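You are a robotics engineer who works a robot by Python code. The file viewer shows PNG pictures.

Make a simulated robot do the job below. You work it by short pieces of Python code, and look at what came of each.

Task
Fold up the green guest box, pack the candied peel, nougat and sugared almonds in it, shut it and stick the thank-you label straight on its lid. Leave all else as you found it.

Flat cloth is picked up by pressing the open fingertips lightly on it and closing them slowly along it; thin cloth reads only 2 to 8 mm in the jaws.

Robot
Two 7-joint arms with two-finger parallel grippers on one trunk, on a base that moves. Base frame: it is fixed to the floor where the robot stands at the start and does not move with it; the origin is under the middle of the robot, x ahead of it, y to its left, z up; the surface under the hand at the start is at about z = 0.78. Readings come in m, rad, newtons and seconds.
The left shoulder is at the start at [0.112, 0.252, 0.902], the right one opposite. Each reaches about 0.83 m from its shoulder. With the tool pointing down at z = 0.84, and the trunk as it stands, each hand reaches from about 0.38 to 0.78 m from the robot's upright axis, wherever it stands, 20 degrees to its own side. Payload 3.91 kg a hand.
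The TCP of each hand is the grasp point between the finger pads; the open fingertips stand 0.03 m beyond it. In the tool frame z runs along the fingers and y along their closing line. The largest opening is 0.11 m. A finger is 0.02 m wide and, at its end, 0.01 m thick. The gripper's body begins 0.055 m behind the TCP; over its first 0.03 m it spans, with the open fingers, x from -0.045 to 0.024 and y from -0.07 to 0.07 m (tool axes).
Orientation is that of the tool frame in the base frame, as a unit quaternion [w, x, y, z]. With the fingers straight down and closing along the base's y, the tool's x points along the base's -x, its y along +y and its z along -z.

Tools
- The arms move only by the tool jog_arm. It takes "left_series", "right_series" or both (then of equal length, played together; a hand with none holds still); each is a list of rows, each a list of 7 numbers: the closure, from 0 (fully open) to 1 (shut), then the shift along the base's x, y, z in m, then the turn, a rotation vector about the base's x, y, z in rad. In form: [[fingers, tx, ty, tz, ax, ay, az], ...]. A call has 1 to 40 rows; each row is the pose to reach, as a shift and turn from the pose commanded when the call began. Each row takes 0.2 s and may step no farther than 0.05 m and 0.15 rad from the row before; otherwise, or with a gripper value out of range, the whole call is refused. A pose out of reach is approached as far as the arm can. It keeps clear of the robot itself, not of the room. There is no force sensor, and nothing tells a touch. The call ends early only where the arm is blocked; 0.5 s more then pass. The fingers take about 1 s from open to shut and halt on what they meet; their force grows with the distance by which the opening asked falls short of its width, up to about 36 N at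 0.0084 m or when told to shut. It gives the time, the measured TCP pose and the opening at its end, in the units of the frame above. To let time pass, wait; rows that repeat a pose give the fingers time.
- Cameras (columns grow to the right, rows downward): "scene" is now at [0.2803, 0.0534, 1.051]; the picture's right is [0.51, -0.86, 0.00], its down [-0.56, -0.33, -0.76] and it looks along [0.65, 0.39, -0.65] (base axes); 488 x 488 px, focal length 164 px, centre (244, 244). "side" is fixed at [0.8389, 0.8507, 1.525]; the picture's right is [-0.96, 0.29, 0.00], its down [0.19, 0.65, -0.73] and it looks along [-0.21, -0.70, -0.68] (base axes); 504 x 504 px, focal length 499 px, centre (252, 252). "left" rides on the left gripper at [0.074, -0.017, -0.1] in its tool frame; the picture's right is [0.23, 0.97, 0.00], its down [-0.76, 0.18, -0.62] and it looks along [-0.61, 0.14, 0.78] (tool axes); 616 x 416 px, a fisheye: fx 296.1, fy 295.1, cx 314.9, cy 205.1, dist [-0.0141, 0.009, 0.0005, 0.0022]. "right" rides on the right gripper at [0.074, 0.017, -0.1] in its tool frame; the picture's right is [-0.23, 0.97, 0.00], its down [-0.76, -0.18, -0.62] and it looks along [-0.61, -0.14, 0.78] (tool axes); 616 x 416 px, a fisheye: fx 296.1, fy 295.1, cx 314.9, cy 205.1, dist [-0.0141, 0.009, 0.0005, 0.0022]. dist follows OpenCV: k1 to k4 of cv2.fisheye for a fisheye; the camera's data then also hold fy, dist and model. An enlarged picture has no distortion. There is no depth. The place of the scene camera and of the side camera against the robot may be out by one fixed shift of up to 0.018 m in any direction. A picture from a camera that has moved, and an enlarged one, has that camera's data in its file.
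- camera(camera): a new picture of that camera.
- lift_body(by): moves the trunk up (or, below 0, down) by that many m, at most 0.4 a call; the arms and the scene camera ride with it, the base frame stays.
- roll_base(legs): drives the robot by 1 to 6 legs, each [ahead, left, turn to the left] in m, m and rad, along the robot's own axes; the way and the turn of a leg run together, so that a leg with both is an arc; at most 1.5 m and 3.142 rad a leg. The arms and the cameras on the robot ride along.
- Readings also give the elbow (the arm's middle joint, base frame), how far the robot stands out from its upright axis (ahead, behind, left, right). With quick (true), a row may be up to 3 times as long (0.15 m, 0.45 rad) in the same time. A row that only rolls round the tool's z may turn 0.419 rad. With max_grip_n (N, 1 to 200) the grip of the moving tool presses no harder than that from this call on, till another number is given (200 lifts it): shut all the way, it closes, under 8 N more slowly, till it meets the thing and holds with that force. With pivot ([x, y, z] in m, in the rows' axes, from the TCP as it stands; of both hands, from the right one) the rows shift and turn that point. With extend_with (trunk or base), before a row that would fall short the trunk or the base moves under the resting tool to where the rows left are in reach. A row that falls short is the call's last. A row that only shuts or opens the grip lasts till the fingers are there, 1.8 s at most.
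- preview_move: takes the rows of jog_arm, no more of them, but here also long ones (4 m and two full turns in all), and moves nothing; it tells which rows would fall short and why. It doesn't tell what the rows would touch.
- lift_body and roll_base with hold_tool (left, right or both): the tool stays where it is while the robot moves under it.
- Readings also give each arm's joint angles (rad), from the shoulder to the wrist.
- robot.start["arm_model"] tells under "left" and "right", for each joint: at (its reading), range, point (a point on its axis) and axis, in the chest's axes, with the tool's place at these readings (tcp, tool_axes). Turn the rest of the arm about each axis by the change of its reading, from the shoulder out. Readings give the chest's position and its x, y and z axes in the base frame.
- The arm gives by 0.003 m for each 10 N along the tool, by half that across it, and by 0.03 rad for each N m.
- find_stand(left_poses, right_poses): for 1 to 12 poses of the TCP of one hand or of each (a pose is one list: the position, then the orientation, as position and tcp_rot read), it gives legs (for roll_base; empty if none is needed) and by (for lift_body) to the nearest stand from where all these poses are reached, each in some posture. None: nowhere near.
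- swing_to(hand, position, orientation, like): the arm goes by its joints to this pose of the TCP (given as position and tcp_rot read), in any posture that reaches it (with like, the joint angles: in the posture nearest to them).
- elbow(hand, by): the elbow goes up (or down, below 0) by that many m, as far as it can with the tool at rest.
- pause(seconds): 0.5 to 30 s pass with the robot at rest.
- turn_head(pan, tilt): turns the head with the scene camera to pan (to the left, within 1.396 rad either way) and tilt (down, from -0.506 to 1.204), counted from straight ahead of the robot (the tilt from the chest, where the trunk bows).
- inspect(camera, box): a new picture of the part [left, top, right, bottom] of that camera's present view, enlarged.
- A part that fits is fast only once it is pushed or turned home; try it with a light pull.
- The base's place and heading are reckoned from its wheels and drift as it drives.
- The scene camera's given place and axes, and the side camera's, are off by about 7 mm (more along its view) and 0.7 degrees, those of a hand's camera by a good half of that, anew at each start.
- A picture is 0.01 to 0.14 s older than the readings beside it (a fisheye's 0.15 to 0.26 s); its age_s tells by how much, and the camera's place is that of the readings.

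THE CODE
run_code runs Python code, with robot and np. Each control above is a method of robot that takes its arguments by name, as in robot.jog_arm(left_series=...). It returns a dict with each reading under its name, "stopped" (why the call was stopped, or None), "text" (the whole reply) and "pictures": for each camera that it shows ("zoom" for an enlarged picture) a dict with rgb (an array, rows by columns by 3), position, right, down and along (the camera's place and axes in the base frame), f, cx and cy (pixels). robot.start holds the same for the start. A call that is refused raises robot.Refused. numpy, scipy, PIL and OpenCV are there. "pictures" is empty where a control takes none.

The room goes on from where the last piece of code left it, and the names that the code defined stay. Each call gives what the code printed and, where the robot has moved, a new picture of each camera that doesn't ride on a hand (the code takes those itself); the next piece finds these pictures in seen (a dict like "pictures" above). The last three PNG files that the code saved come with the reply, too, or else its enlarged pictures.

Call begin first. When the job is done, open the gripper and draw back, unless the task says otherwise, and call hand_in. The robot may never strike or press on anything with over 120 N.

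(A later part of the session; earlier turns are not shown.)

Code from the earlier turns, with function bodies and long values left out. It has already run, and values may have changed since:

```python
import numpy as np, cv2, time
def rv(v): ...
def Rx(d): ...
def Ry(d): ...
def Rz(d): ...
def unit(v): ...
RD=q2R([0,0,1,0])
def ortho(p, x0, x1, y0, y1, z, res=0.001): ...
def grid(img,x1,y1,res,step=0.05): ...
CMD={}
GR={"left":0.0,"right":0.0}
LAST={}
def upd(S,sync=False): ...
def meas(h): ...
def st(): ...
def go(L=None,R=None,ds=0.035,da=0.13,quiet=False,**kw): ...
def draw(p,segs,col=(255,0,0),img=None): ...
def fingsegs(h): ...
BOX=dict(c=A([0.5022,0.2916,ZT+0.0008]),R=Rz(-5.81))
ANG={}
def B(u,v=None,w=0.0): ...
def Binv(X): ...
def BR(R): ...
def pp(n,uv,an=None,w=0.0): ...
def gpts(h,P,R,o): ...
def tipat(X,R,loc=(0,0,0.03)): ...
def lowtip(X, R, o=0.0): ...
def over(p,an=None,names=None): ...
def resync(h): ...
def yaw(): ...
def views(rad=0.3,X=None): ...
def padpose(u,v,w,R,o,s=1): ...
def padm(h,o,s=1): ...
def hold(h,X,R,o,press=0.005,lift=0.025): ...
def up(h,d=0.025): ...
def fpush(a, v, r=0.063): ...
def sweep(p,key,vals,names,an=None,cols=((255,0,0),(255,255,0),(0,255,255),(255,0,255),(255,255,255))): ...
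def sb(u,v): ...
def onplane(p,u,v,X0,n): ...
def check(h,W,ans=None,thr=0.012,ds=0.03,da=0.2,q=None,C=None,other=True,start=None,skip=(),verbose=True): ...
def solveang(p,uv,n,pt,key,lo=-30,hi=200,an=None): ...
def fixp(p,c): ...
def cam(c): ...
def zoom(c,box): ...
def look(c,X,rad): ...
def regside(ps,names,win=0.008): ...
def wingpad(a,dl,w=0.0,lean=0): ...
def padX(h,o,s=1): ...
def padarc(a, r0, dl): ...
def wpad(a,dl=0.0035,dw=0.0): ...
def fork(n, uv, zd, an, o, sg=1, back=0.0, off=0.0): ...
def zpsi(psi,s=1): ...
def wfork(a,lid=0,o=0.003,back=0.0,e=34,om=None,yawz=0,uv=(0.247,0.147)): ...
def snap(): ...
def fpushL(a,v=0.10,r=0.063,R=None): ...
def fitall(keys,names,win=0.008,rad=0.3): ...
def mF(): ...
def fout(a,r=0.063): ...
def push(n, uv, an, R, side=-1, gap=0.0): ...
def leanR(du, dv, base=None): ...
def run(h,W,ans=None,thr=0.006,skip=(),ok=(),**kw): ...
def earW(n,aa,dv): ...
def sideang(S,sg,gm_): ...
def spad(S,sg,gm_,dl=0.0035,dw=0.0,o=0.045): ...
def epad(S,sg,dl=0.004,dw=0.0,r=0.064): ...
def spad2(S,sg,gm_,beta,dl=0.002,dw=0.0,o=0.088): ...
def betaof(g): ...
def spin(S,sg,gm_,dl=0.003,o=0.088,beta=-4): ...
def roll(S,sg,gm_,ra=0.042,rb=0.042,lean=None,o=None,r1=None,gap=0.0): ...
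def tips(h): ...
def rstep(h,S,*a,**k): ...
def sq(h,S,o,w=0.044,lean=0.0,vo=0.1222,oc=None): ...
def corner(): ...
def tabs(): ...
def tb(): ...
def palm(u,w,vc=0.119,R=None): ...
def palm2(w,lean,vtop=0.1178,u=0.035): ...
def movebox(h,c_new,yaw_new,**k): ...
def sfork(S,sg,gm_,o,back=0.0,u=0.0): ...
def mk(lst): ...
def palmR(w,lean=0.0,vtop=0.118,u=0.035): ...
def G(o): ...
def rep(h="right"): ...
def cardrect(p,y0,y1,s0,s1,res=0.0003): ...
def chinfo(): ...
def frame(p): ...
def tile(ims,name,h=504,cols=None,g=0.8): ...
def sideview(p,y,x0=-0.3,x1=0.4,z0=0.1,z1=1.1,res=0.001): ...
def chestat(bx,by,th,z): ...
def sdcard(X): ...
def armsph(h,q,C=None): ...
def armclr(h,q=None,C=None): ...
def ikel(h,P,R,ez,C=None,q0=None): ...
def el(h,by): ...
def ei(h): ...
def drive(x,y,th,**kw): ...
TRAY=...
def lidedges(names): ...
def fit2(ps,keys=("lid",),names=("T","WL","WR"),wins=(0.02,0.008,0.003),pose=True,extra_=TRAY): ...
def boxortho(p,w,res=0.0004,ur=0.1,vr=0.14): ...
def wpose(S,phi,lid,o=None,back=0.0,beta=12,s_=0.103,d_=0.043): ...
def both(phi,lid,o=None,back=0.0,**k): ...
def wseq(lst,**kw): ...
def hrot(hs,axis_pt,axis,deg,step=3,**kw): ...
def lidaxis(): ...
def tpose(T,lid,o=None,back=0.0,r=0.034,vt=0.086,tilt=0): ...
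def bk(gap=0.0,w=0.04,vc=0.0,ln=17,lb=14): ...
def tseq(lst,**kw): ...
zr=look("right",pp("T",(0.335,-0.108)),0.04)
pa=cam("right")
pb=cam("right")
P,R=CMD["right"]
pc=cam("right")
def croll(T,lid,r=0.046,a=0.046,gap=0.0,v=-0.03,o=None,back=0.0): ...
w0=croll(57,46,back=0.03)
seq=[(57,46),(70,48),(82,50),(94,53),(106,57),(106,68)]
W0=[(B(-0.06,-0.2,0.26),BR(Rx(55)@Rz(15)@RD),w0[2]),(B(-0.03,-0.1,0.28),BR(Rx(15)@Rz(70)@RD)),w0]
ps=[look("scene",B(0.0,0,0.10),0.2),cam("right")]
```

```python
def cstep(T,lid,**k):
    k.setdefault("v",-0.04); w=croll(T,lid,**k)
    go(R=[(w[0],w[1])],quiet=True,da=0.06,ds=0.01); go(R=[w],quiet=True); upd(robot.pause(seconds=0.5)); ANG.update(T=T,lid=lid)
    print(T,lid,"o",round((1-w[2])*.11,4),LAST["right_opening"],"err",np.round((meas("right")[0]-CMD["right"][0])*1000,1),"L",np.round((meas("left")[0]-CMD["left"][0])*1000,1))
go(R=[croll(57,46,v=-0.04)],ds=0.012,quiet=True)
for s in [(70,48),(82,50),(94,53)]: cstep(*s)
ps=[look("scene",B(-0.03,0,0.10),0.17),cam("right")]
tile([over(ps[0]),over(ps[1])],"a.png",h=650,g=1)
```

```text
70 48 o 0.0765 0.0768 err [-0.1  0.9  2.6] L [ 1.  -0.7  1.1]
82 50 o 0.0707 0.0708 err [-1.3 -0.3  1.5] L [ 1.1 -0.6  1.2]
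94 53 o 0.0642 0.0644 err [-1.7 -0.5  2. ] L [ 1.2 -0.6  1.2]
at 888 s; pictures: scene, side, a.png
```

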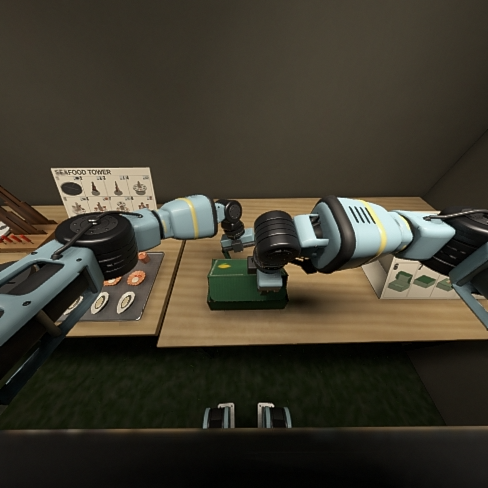

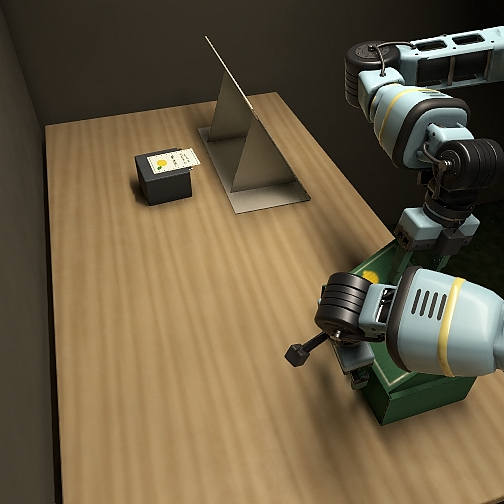

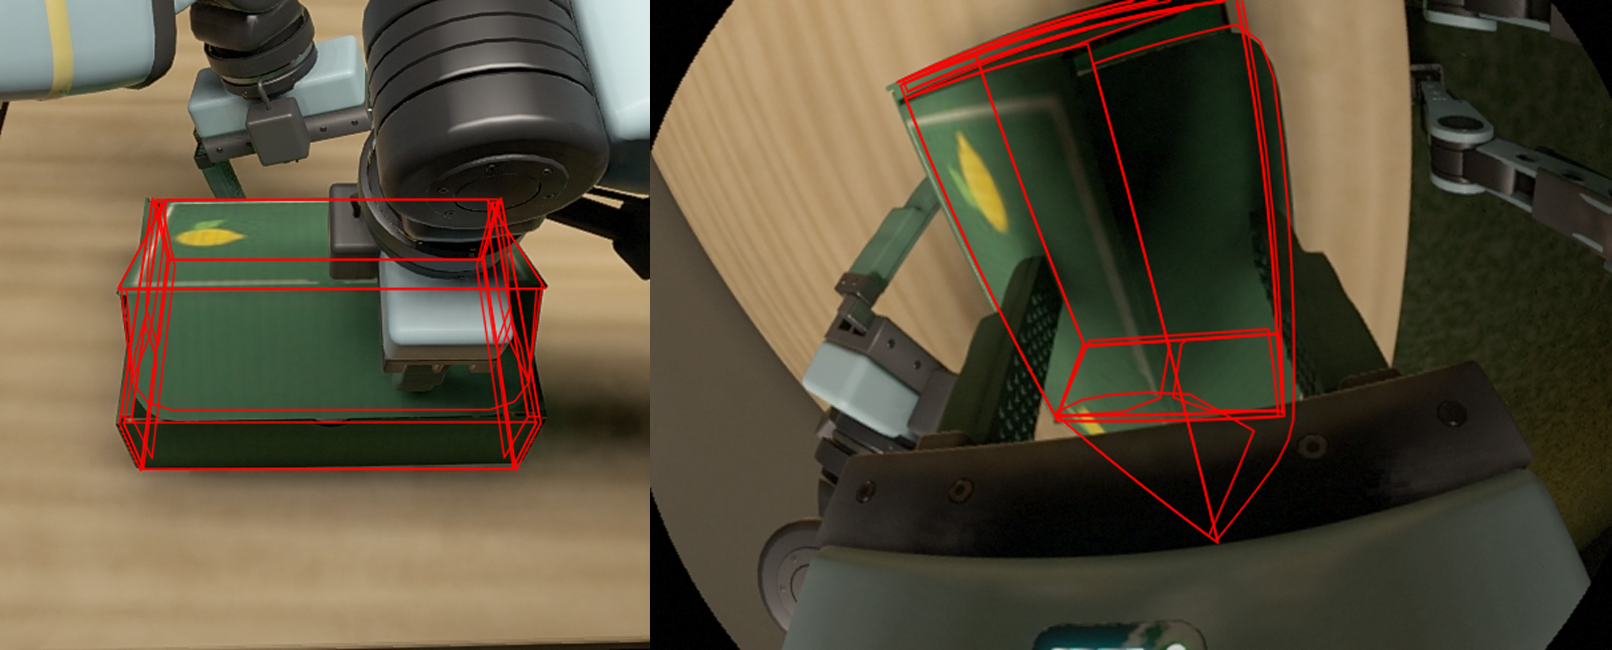

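```python
cstep(107,56)
p0=look("scene",B(-0.06,0.07,0.10),0.08); p1=cam("right")
tile([sweep(p0,"T",[100,104,108],["T","F","lid"]),p0,over(p1)],"a.png",h=540,g=0.6)
```

```text
107 56 o 0.0563 0.0569 err [-1.   1.   2.4] L [ 1.2 -0.6  1.2]
at 890 s; pictures: scene, side, a.png
```

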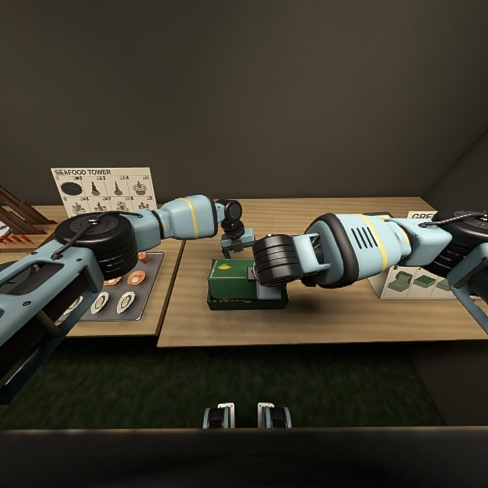

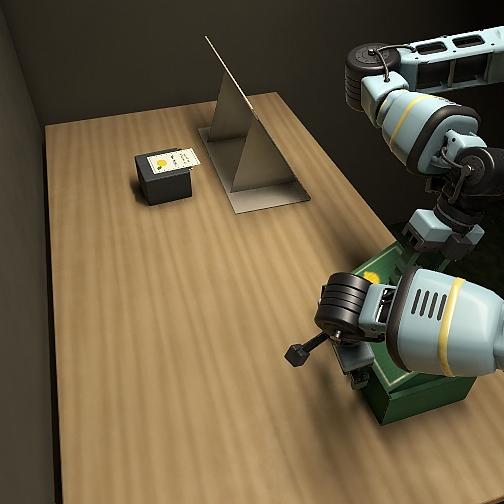

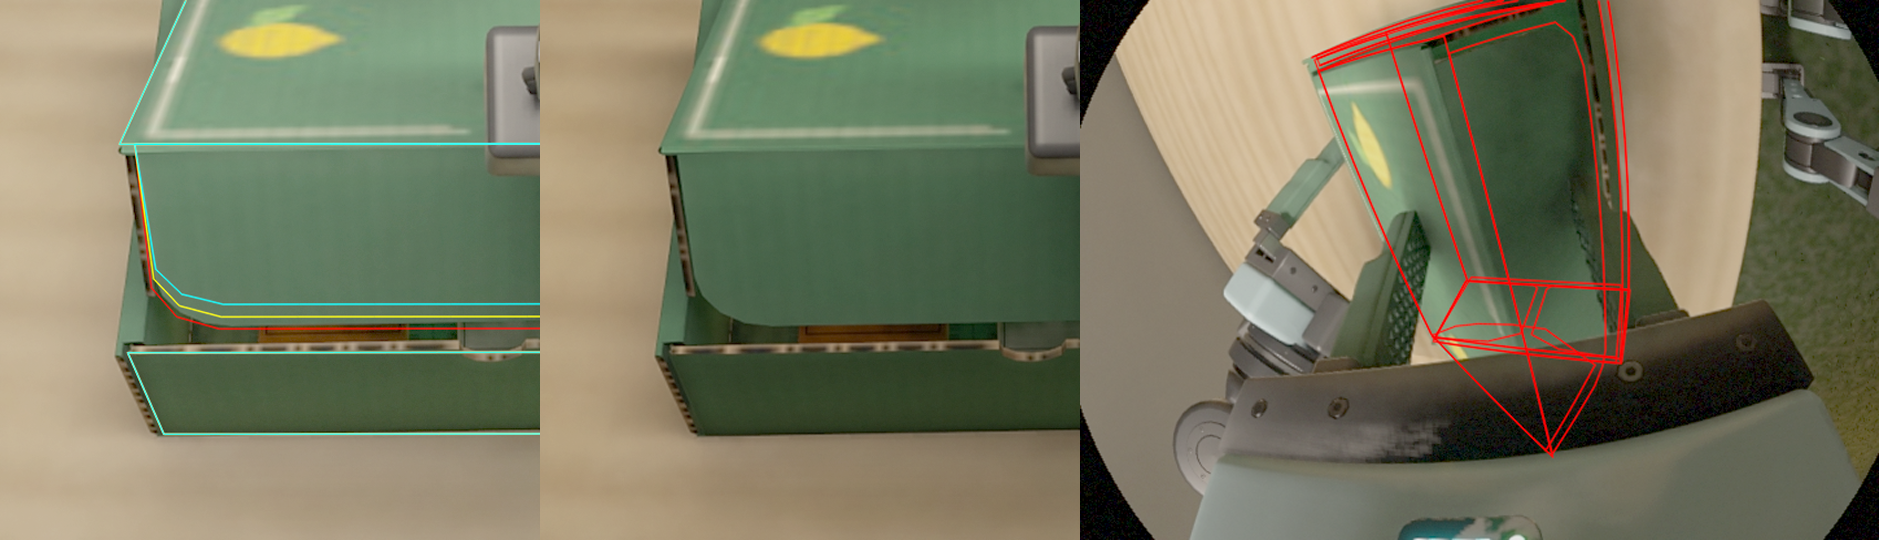

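```python
ANG["T"]=103
hrot(("right",),*lidaxis(),5,step=1.7); ANG["lid"]+=5
p0=look("scene",B(-0.06,0.07,0.10),0.08); p1=look("right",B(-0.076,-0.09,0.08),0.05)
tile([p0,p1],"a.png",h=700,g=0.6)
```

```text
L [0.5444 0.4629 0.8476] err mm [ 1.2 -0.6  1.1] rot deg [0.  0.1 0.2] open 0.1101 q [ 1.75  0.11 -1.79  0.94  1.96 -1.23 -2.45]
R [0.3973 0.4081 0.9291] err mm [-0.9  0.3  2.4] rot deg [-0.  -0.   0.1] open 0.0564 q [ 1.75  0.38 -1.68  2.17  0.91 -1.62  0.24]
at 891 s; pictures: scene, side, a.png
```

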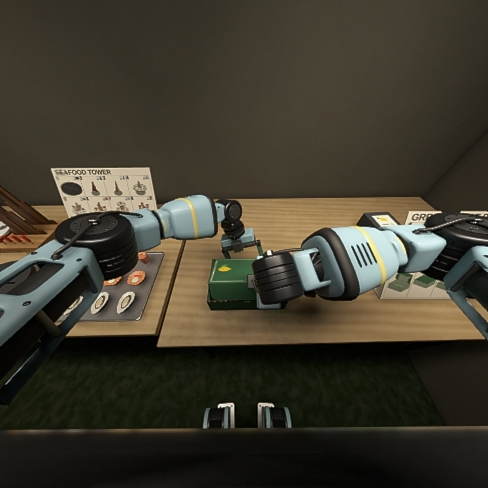

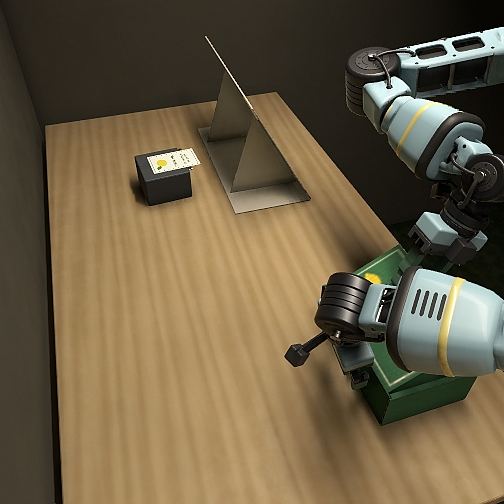

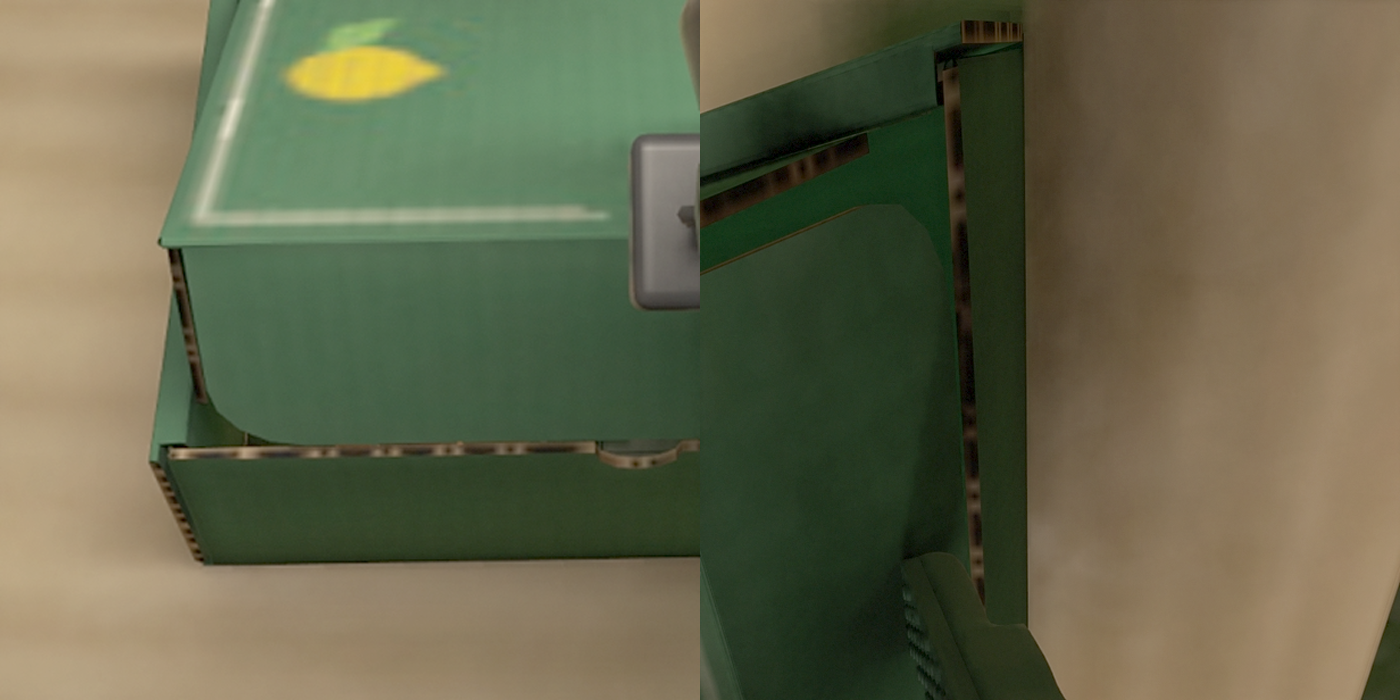

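```python
P,R=CMD["right"]; go(R=[(P+0.001*BOX["R"][:,0],)],quiet=True)
hrot(("right",),*lidaxis(),3.5,step=0.9); ANG["lid"]+=3.5
p0=look("scene",B(-0.06,0.07,0.10),0.08); p1=look("right",B(-0.076,-0.09,0.08),0.05)
tile([p0,p1],"a.png",h=700,g=0.6)
```

```text
L [0.5444 0.463  0.8478] err mm [ 1.2 -0.5  1.3] rot deg [ 0.  -0.   0.2] open 0.1101 q [ 1.75  0.11 -1.79  0.93  1.96 -1.23 -2.45]
R [0.3939 0.4074 0.9225] err mm [-1.5 -0.2  3.8] rot deg [ 0.  -0.3  0.2] open 0.0574 q [ 1.74  0.37 -1.72  2.2   0.82 -1.64  0.28]
at 893 s; pictures: scene, side, a.png
```

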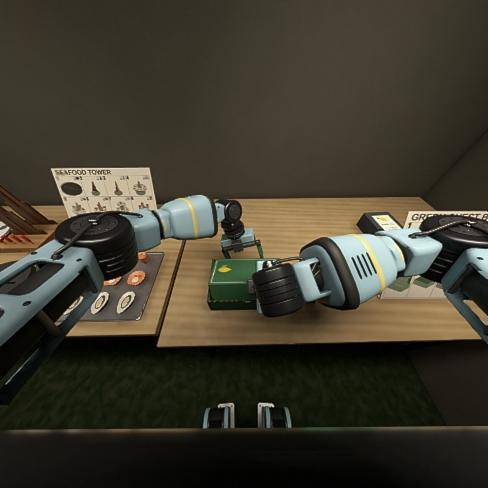

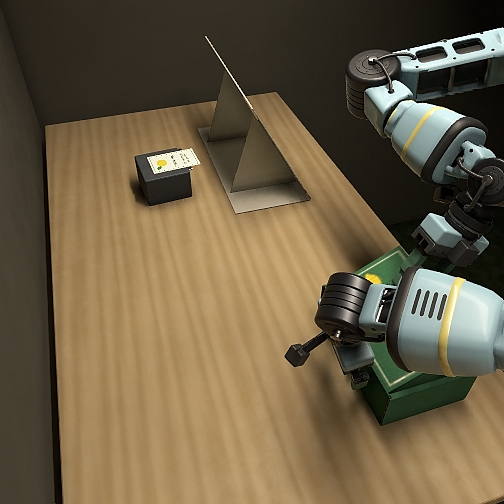

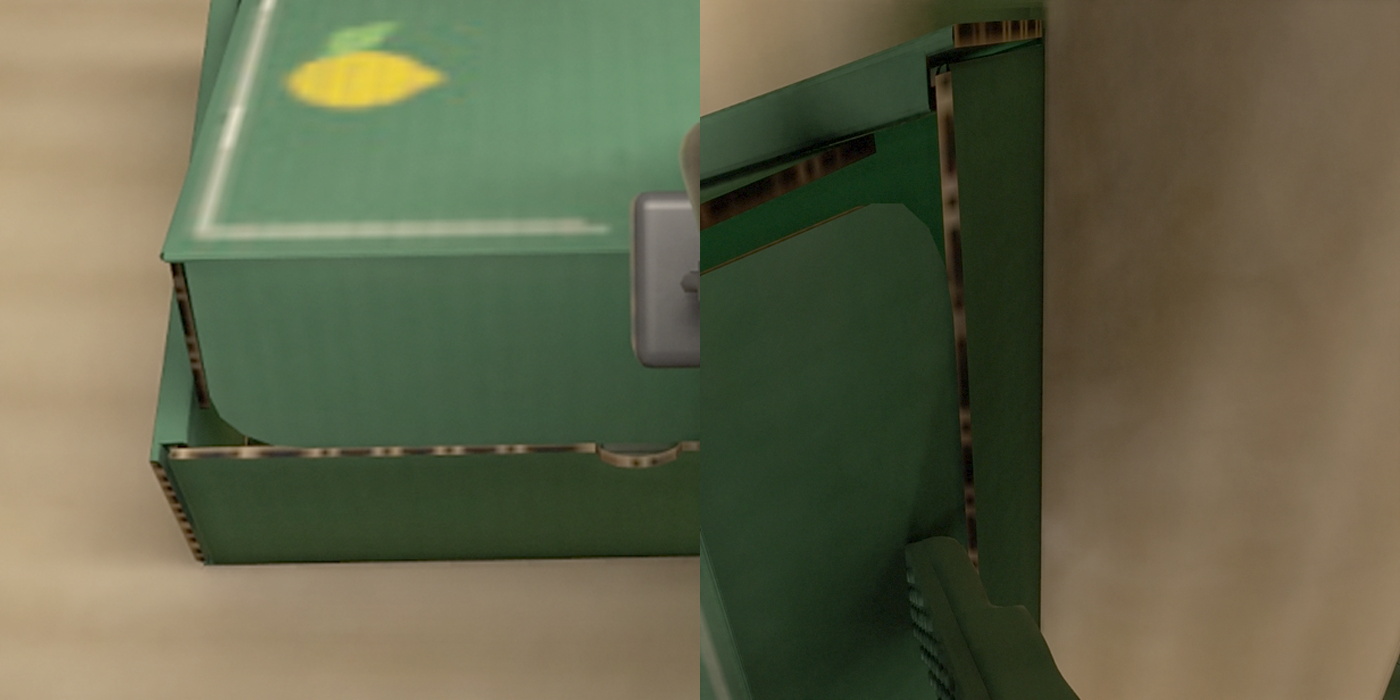

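```python
hrot(("right",),*lidaxis(),-4,step=1.5,quiet=True); ANG["lid"]-=4
P,R=CMD["right"]; o=(1-GR["right"])*0.11
go(R=[(P-0.0016*R[:,1],R,G(o-0.0035))],quiet=True); upd(robot.pause(seconds=0.6)); st(); ANG["T"]=106
pa=look("scene",B(-0.06,0.07,0.10),0.08); pb=look("right",B(-0.076,-0.09,0.08),0.05)
tile([pa,pb],"a.png",h=700,g=0.6); print(Binv(P+R@[0,o/2,0.03]),Binv(P+R@[0,-o/2,0.03]))
```

```text
L [0.5437 0.4633 0.8471] err mm [ 0.5 -0.2  0.6] rot deg [0.  0.1 0.2] open 0.1101 q [ 1.75  0.11 -1.79  0.94  1.96 -1.23 -2.45]
R [0.4   0.408 0.929] err mm [-1.3  0.   0.6] rot deg [-0.   0.2  0.5] open 0.0529 q [ 1.75  0.38 -1.67  2.16  0.92 -1.62  0.22]
[-0.0634 -0.04    0.1079] [-0.012  -0.04    0.1308]
at 895 s; pictures: scene, side, a.png
```

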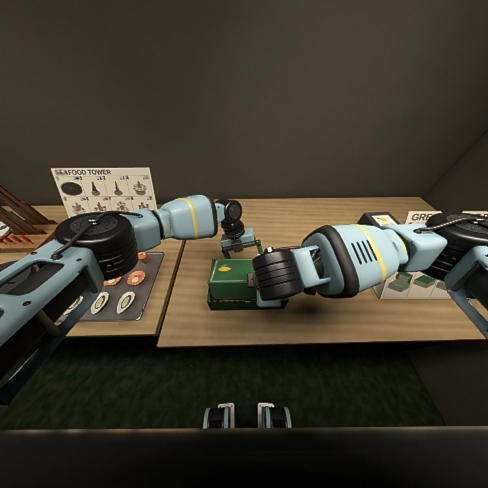

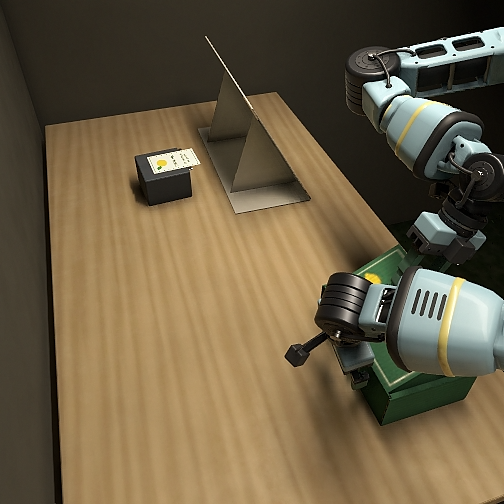

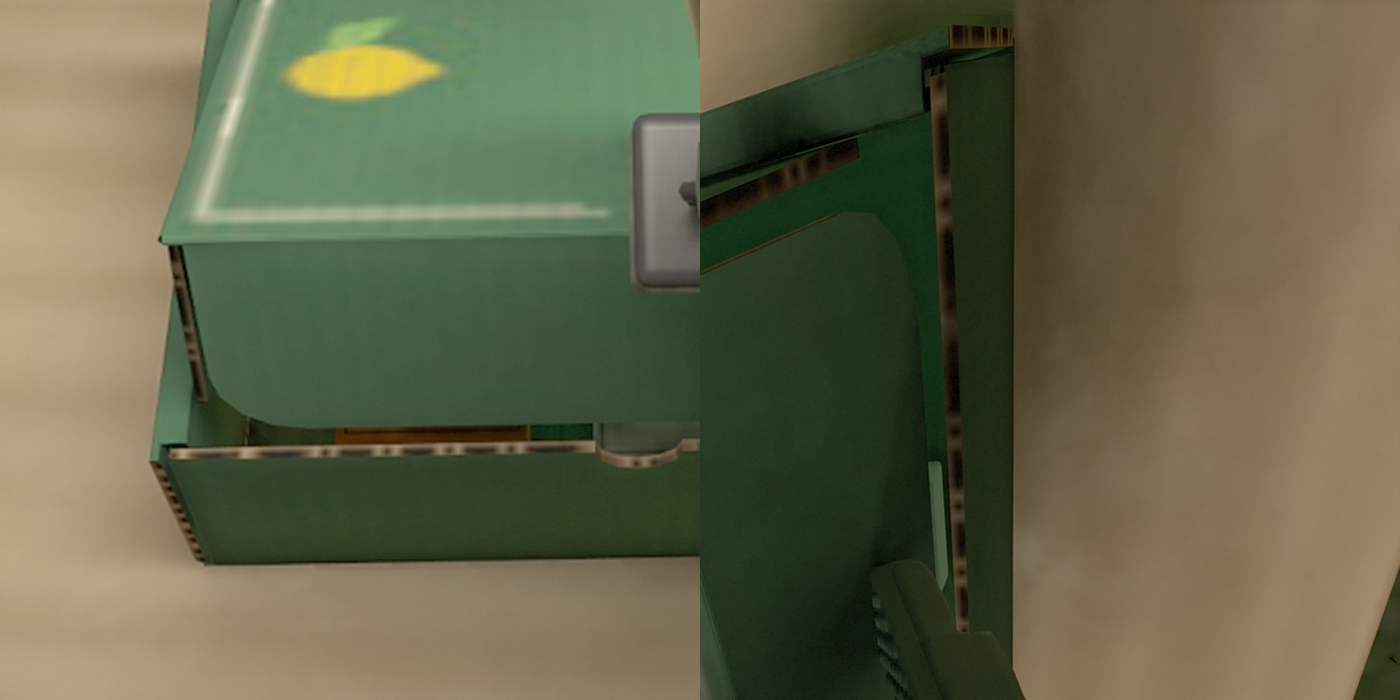

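```python
hrot(("right",),*lidaxis(),4,step=1.0); hrot(("right",),*lidaxis(),3.5,step=1.2); ANG["lid"]+=7.5
pa=look("scene",B(-0.06,0.07,0.10),0.08); pb=look("right",B(-0.076,-0.09,0.08),0.05)
tile([pa,pb],"a.png",h=700,g=0.6); P,R=meas("right"); o=LAST["right_opening"]; print(Binv(P+R@[0,o/2,0.03]),Binv(P+R@[0,-o/2,0.03]),ANG["lid"])
```

```text
L [0.5438 0.4634 0.8469] err mm [ 0.6 -0.1  0.4] rot deg [0.  0.1 0.2] open 0.1101 q [ 1.74  0.11 -1.79  0.93  1.96 -1.23 -2.46]
R [0.3952 0.4086 0.9211] err mm [-1.6  0.9  1.6] rot deg [0.  0.2 0.1] open 0.0526 q [ 1.74  0.37 -1.73  2.19  0.82 -1.63  0.28]
L [0.5438 0.4633 0.8471] err mm [ 0.6 -0.2  0.6] rot deg [ 0.  -0.   0.2] open 0.1101 q [ 1.74  0.11 -1.79  0.93  1.96 -1.23 -2.46]
R [0.3927 0.4082 0.9138] err mm [-0.7  0.7  2.4] rot deg [ 0.  -0.1  0.1] open 0.0531 q [ 1.73  0.35 -1.78  2.22  0.72 -1.65  0.32]
[-0.0639 -0.0393  0.0933] [-0.0186 -0.0392  0.1212] 68.0
at 897 s; pictures: scene, side, a.png
```

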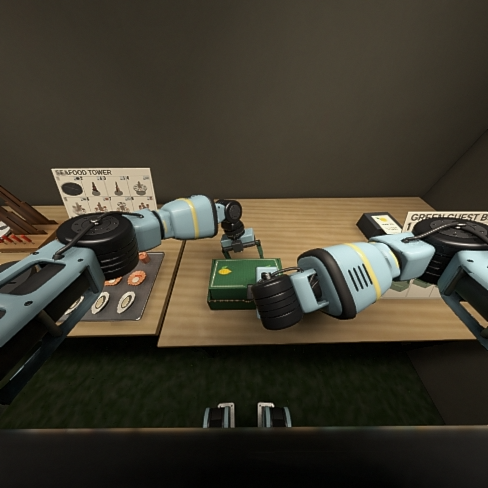

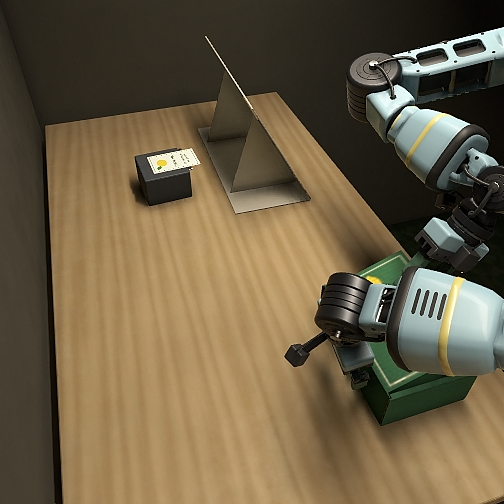

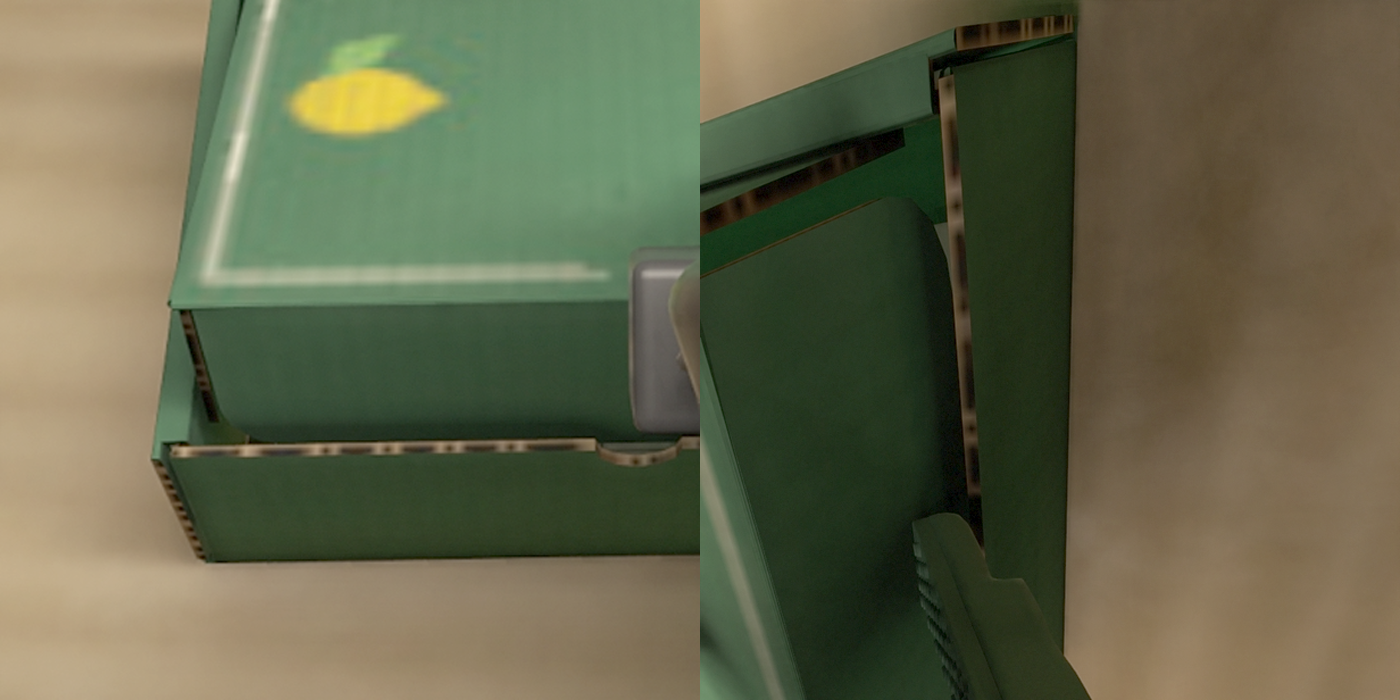

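```python
P,R=CMD["right"]; o=(1-GR["right"])*0.11; Aa=P+R@[0,-o/2,0.03]; hp,ax=lidaxis()
lean0=np.degrees(np.arcsin(R[:,2]@BOX["R"][:,0])); print(lean0,Binv(Aa))
def apose(dl,lean):
    a=hp+rv(ax*np.radians(dl))@(Aa-hp); Rn=rv(ax*np.radians(lean-lean0))@R; return (tipat(a,Rn,(0,-o/2,0.03)),Rn)
W=[apose(0.3,26),apose(0.6,20),apose(1,14),apose(1.5,8),apose(2,2),apose(4,-3),apose(7,-6),apose(10,-8),apose(14,-8)]
check("right",W+[apose(23,-8)],thr=0.03,skip=("lid","T","WL","WR"))
go(R=W,da=0.06,ds=0.005); ANG.update(lid=82,T=94)
pa=look("scene",B(-0.03,0.0,0.09),0.16); pb=cam("right")
tile([over(pa),pb],"a.png",h=650,g=0.7)
```

```text
31.499999999999954 [-0.0182 -0.04    0.1186]
check right {'ik': (0.0199, 4), 'F-tip+': (0.007, 9)} q [ 1.65  0.36 -1.56  1.8   1.43 -1.56 -0.14]
L [0.5434 0.4632 0.8468] err mm [ 0.2 -0.3  0.3] rot deg [0.  0.1 0.2] open 0.1101 q [ 1.75  0.11 -1.79  0.94  1.96 -1.23 -2.45]
R [0.4013 0.4085 0.9105] err mm [-1.4  0.5  1.8] rot deg [-0.1 -0.4  0.2] open 0.0526 q [ 1.7   0.36 -1.56  1.82  1.47 -1.58 -0.12]
at 901 s; pictures: scene, side, a.png
```

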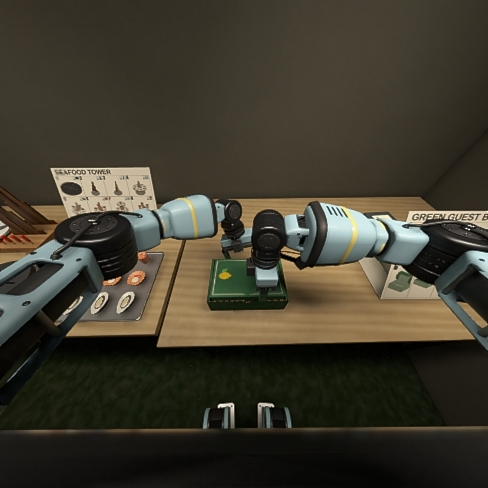

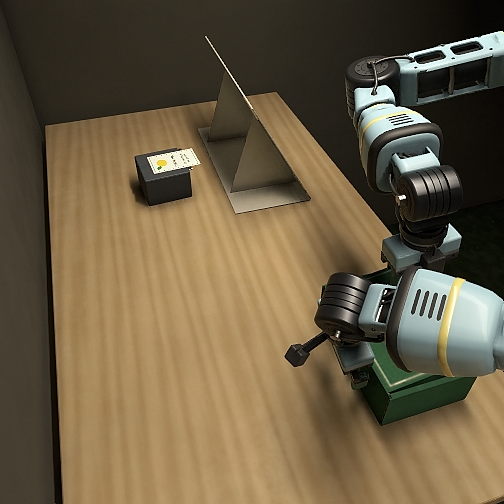

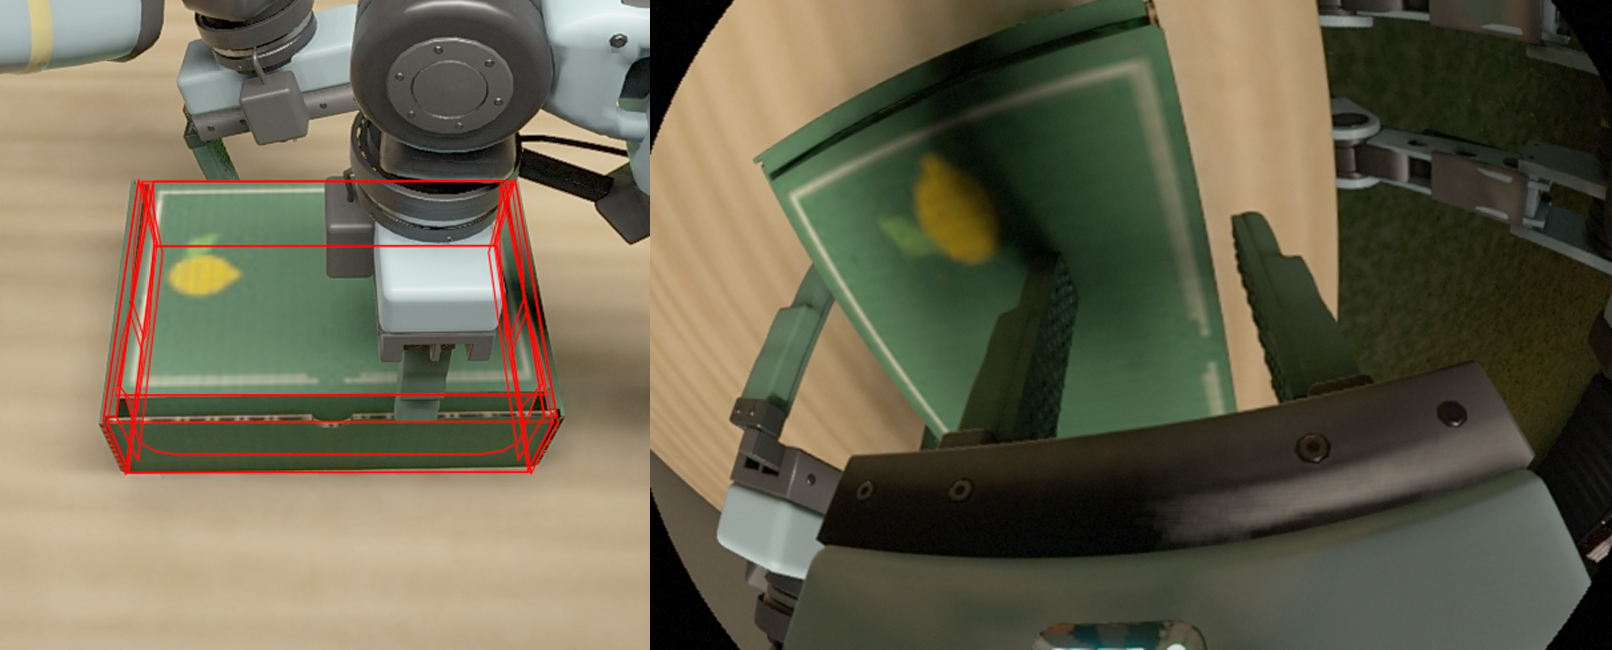

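```python
for dl in (18,21,23,24.5,26):
    go(R=[apose(dl,-8)],ds=0.003,quiet=True); upd(robot.pause(seconds=0.5)); P_,R_=meas("right"); e=(P_-CMD["right"][0])*1000
    print(dl,np.round(Binv(P_+R_@[0,-o/2,0.03]),4),np.round(e,1))
    if e[2]>5: break
ANG.update(lid=90,T=88)
pa=look("scene",B(-0.03,0.0,0.09),0.16); pb=cam("right")
tile([pa,pb],"a.png",h=650,g=0.7)
```

```text
18 [-0.0267 -0.0403  0.0893] [-1.  -0.4  2. ]
21 [-0.0268 -0.0392  0.0836] [-0.7  0.8  1.8]
23 [-0.0284 -0.0391  0.0805] [-2.4  0.8  2.4]
24.5 [-0.0265 -0.0397  0.0777] [-0.4  0.3  2.3]
26 [-0.0266 -0.0379  0.0763] [-1.   2.1  3.5]
at 907 s; pictures: scene, side, a.png
```

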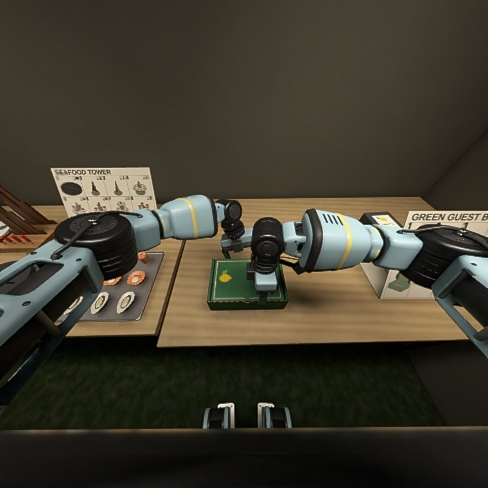

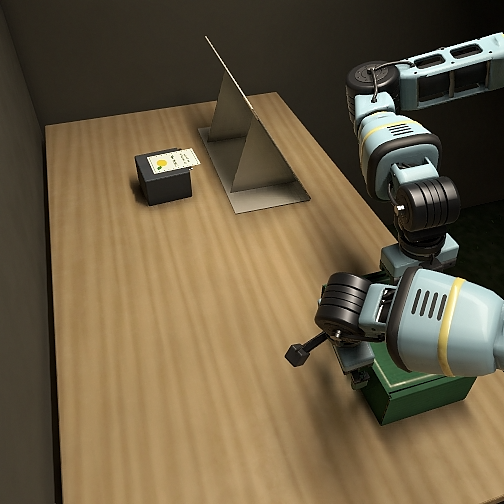

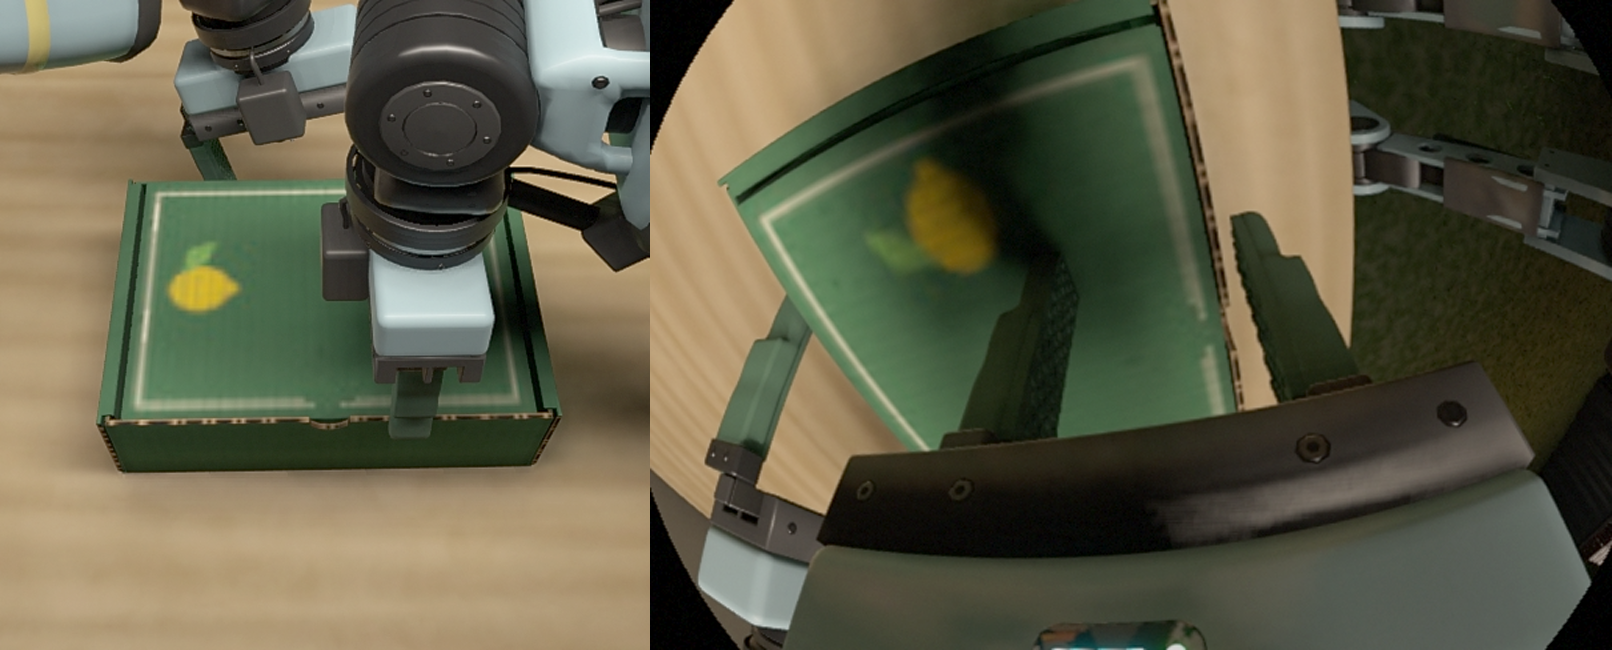

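```python
go(R=[apose(27.5,-8)],ds=0.003,quiet=True); upd(robot.pause(seconds=0.5)); P_,R_=meas("right"); print(np.round(Binv(P_+R_@[0,-o/2,0.03]),4),np.round((P_-CMD["right"][0])*1000,1))
P,R=CMD["right"]; go(R=[(P+[0,0,0.016],)],ds=0.002,quiet=True); go(R=[(P+[0,0,0.06],)],ds=0.015,quiet=True)
go(L=[bk(0.02)],quiet=True,ds=0.01)
run("left",[bk(0.035,0.11,0.05),(B(0.12,0.18,0.18),BR(Ry(8)@Rx(-10)@Rz(-140)@RD)),(B(0.03,0.24,0.17),BR(Rz(-90)@RD))],quiet=True)
run("right",[(B(-0.04,-0.2,0.17),BR(Rz(80)@RD))],quiet=True)
upd(robot.pause(seconds=3))
TRAY2=TRAY+[("base",(.0785,-.1,.080),(.0785,.1,.080),(1,0,0))]
ps=[look("scene",B(0,0,0.06),0.18)]; fit2(ps,keys=(),names=(),extra_=TRAY)
tile([over(ps[0],names=["lid","F","SL","SR"]),look("side",B(0,0,0.05),0.17)],"a.png",h=800)
tile([look("left",B(-0.02,0.08,0.07),0.09),look("right",B(-0.02,-0.08,0.07),0.09)],"b.png",h=800)
```

```text
[-0.0272 -0.0393  0.0772] [-1.7  0.6  7. ]
check left {} q [ 2.2   0.78 -2.06  1.85  1.67 -1.23 -0.56]
check right {} q [ 1.75  0.86 -1.5   2.12  1.43 -1.57 -0.15]
fit n 75 / 77 med mm 0.59 c [0.4513 0.4509 0.781 ] yaw 3.98 {}
at 919 s; pictures: scene, side, a.png, b.png
```

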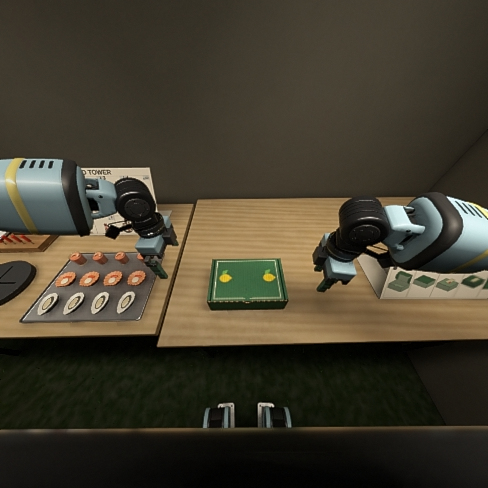

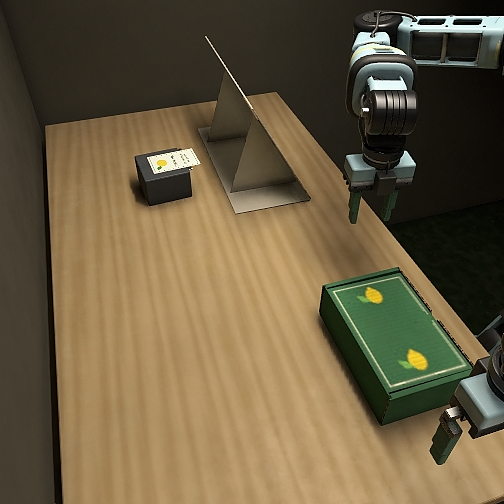

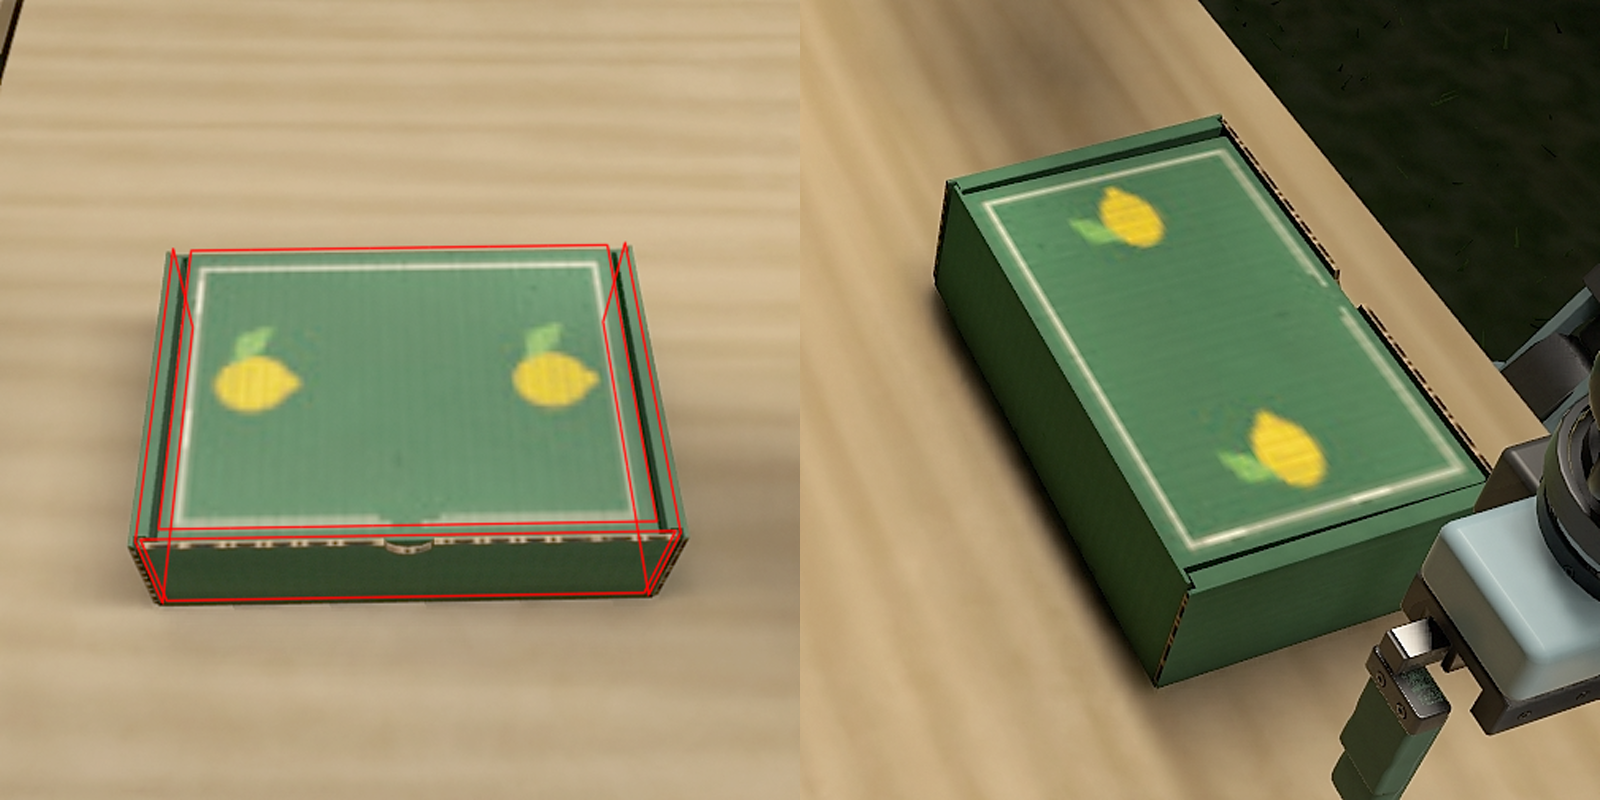

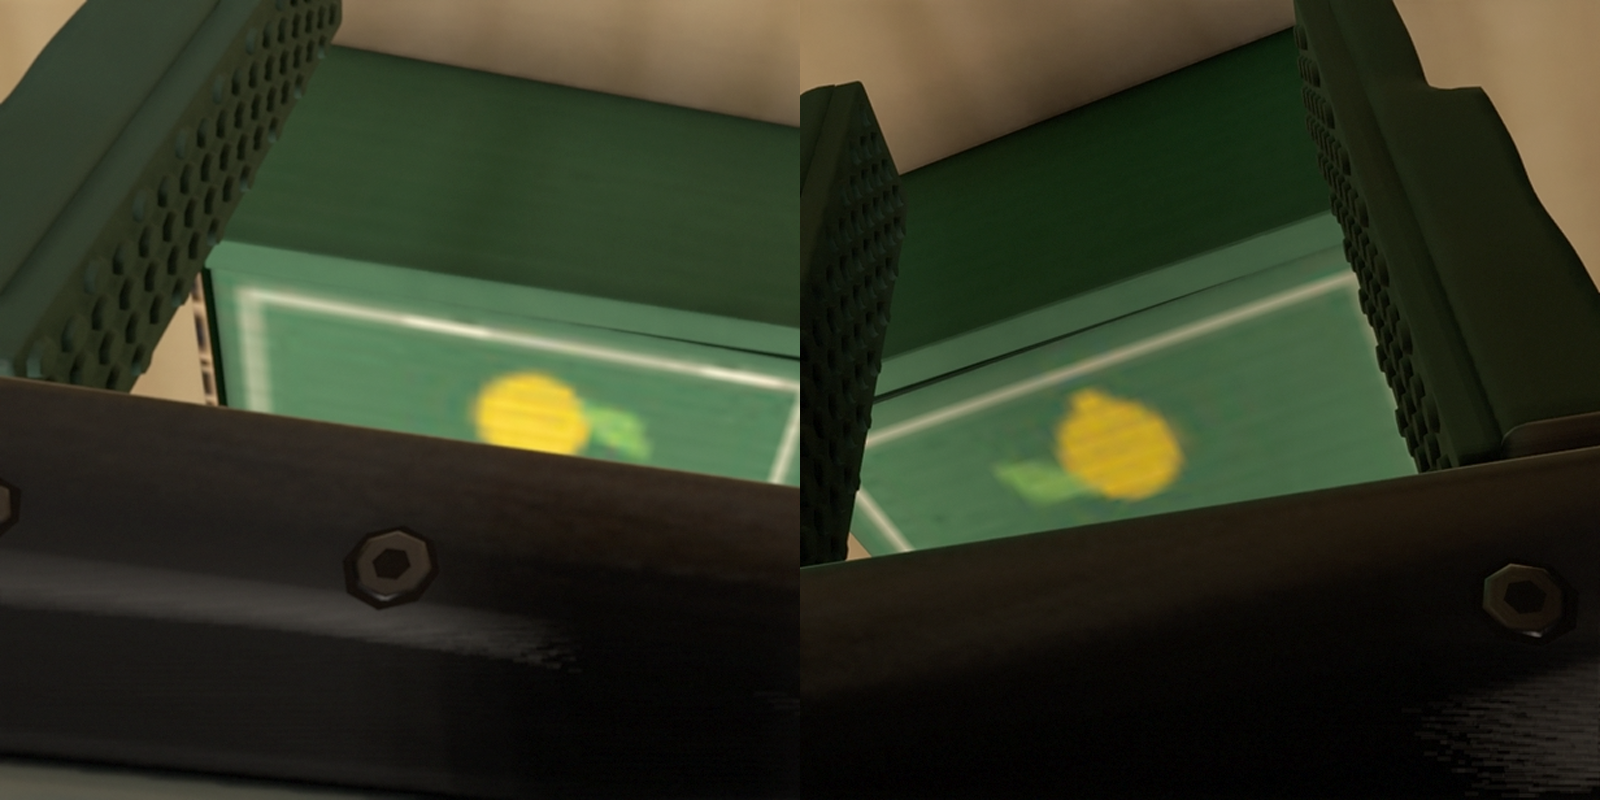

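```python
ANG.update(lid=91.5,T=87,WL=89,WR=89)
run("right",[([0.46,0.23,1.08],Rz(30)@Ry(-12)@RD,0.0),([0.46,0.22,1.17],Ry(-22)@RD)],quiet=True)
run("left",[([0.48,0.64,1.08],Rz(-40)@Ry(-12)@RD),([0.47,0.62,1.15],Rz(-20)@Ry(-18)@RD)],quiet=True)
drive(0.0,0.06,0); drive(0.14,0.05,0); upd(robot.turn_head(pan=-0.15,tilt=0.65))
run("left",[([0.68,0.10,1.05],Rz(-50)@Ry(-8)@RD),([0.70,-0.04,0.99],Rz(-80)@RD)],thr=0.02); ei("left")
pl=cam("left"); zl=look("left",[0.73,-0.165,0.853],0.1)
tile([pl,zl],"a.png",h=700)
tile([grid(ortho(zl,0.63,0.85,-0.27,-0.06,0.853,0.0003),0.85,-0.06,0.0003,0.02),look("side",[0.72,-0.19,0.84],0.1)],"b.png",h=750)
```

```text
check right {} q [ 2.11  0.91 -1.24  2.12  1.54 -1.79  1.23]
check left {} q [ 2.64  0.72 -1.99  1.96  1.86 -1.23  0.75]
base [-0.002, 0.0553, -0.004] None [] [0.522, 0.28, 0.523, 0.569]
base [0.1417, 0.0505, 0.004] None [] [0.521, 0.28, 0.524, 0.568]
check left {'ik': (0.0196, 1)} q [ 2.08 -0.24 -1.91  0.79  1.93 -1.41 -0.42]
L [ 0.7004 -0.0383  0.9904] err mm [0.4 1.7 0.4] rot deg [-0.1  0.2 -0.2] open 0.1101 q [ 2.06 -0.24 -1.89  0.77  1.91 -1.42 -0.43]
R [ 0.5915 -0.181   1.171 ] err mm [1.8 1.5 0.3] rot deg [ 0.1 -0.   0.1] open 0.1096 q [ 2.11  0.91 -1.25  2.12  1.54 -1.79  1.23]
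[ 0.7   -0.038  0.99 ] elbow [0.5033, 0.1936, 1.2185] [ 2.06 -0.24 -1.89  0.77  1.91 -1.42 -0.43] {'card': 0.113, 'disp': 0.275, 'tab': 0.342, 'wall': 0.28} 1.1967
at 935 s; pictures: scene, side, a.png, b.png
```

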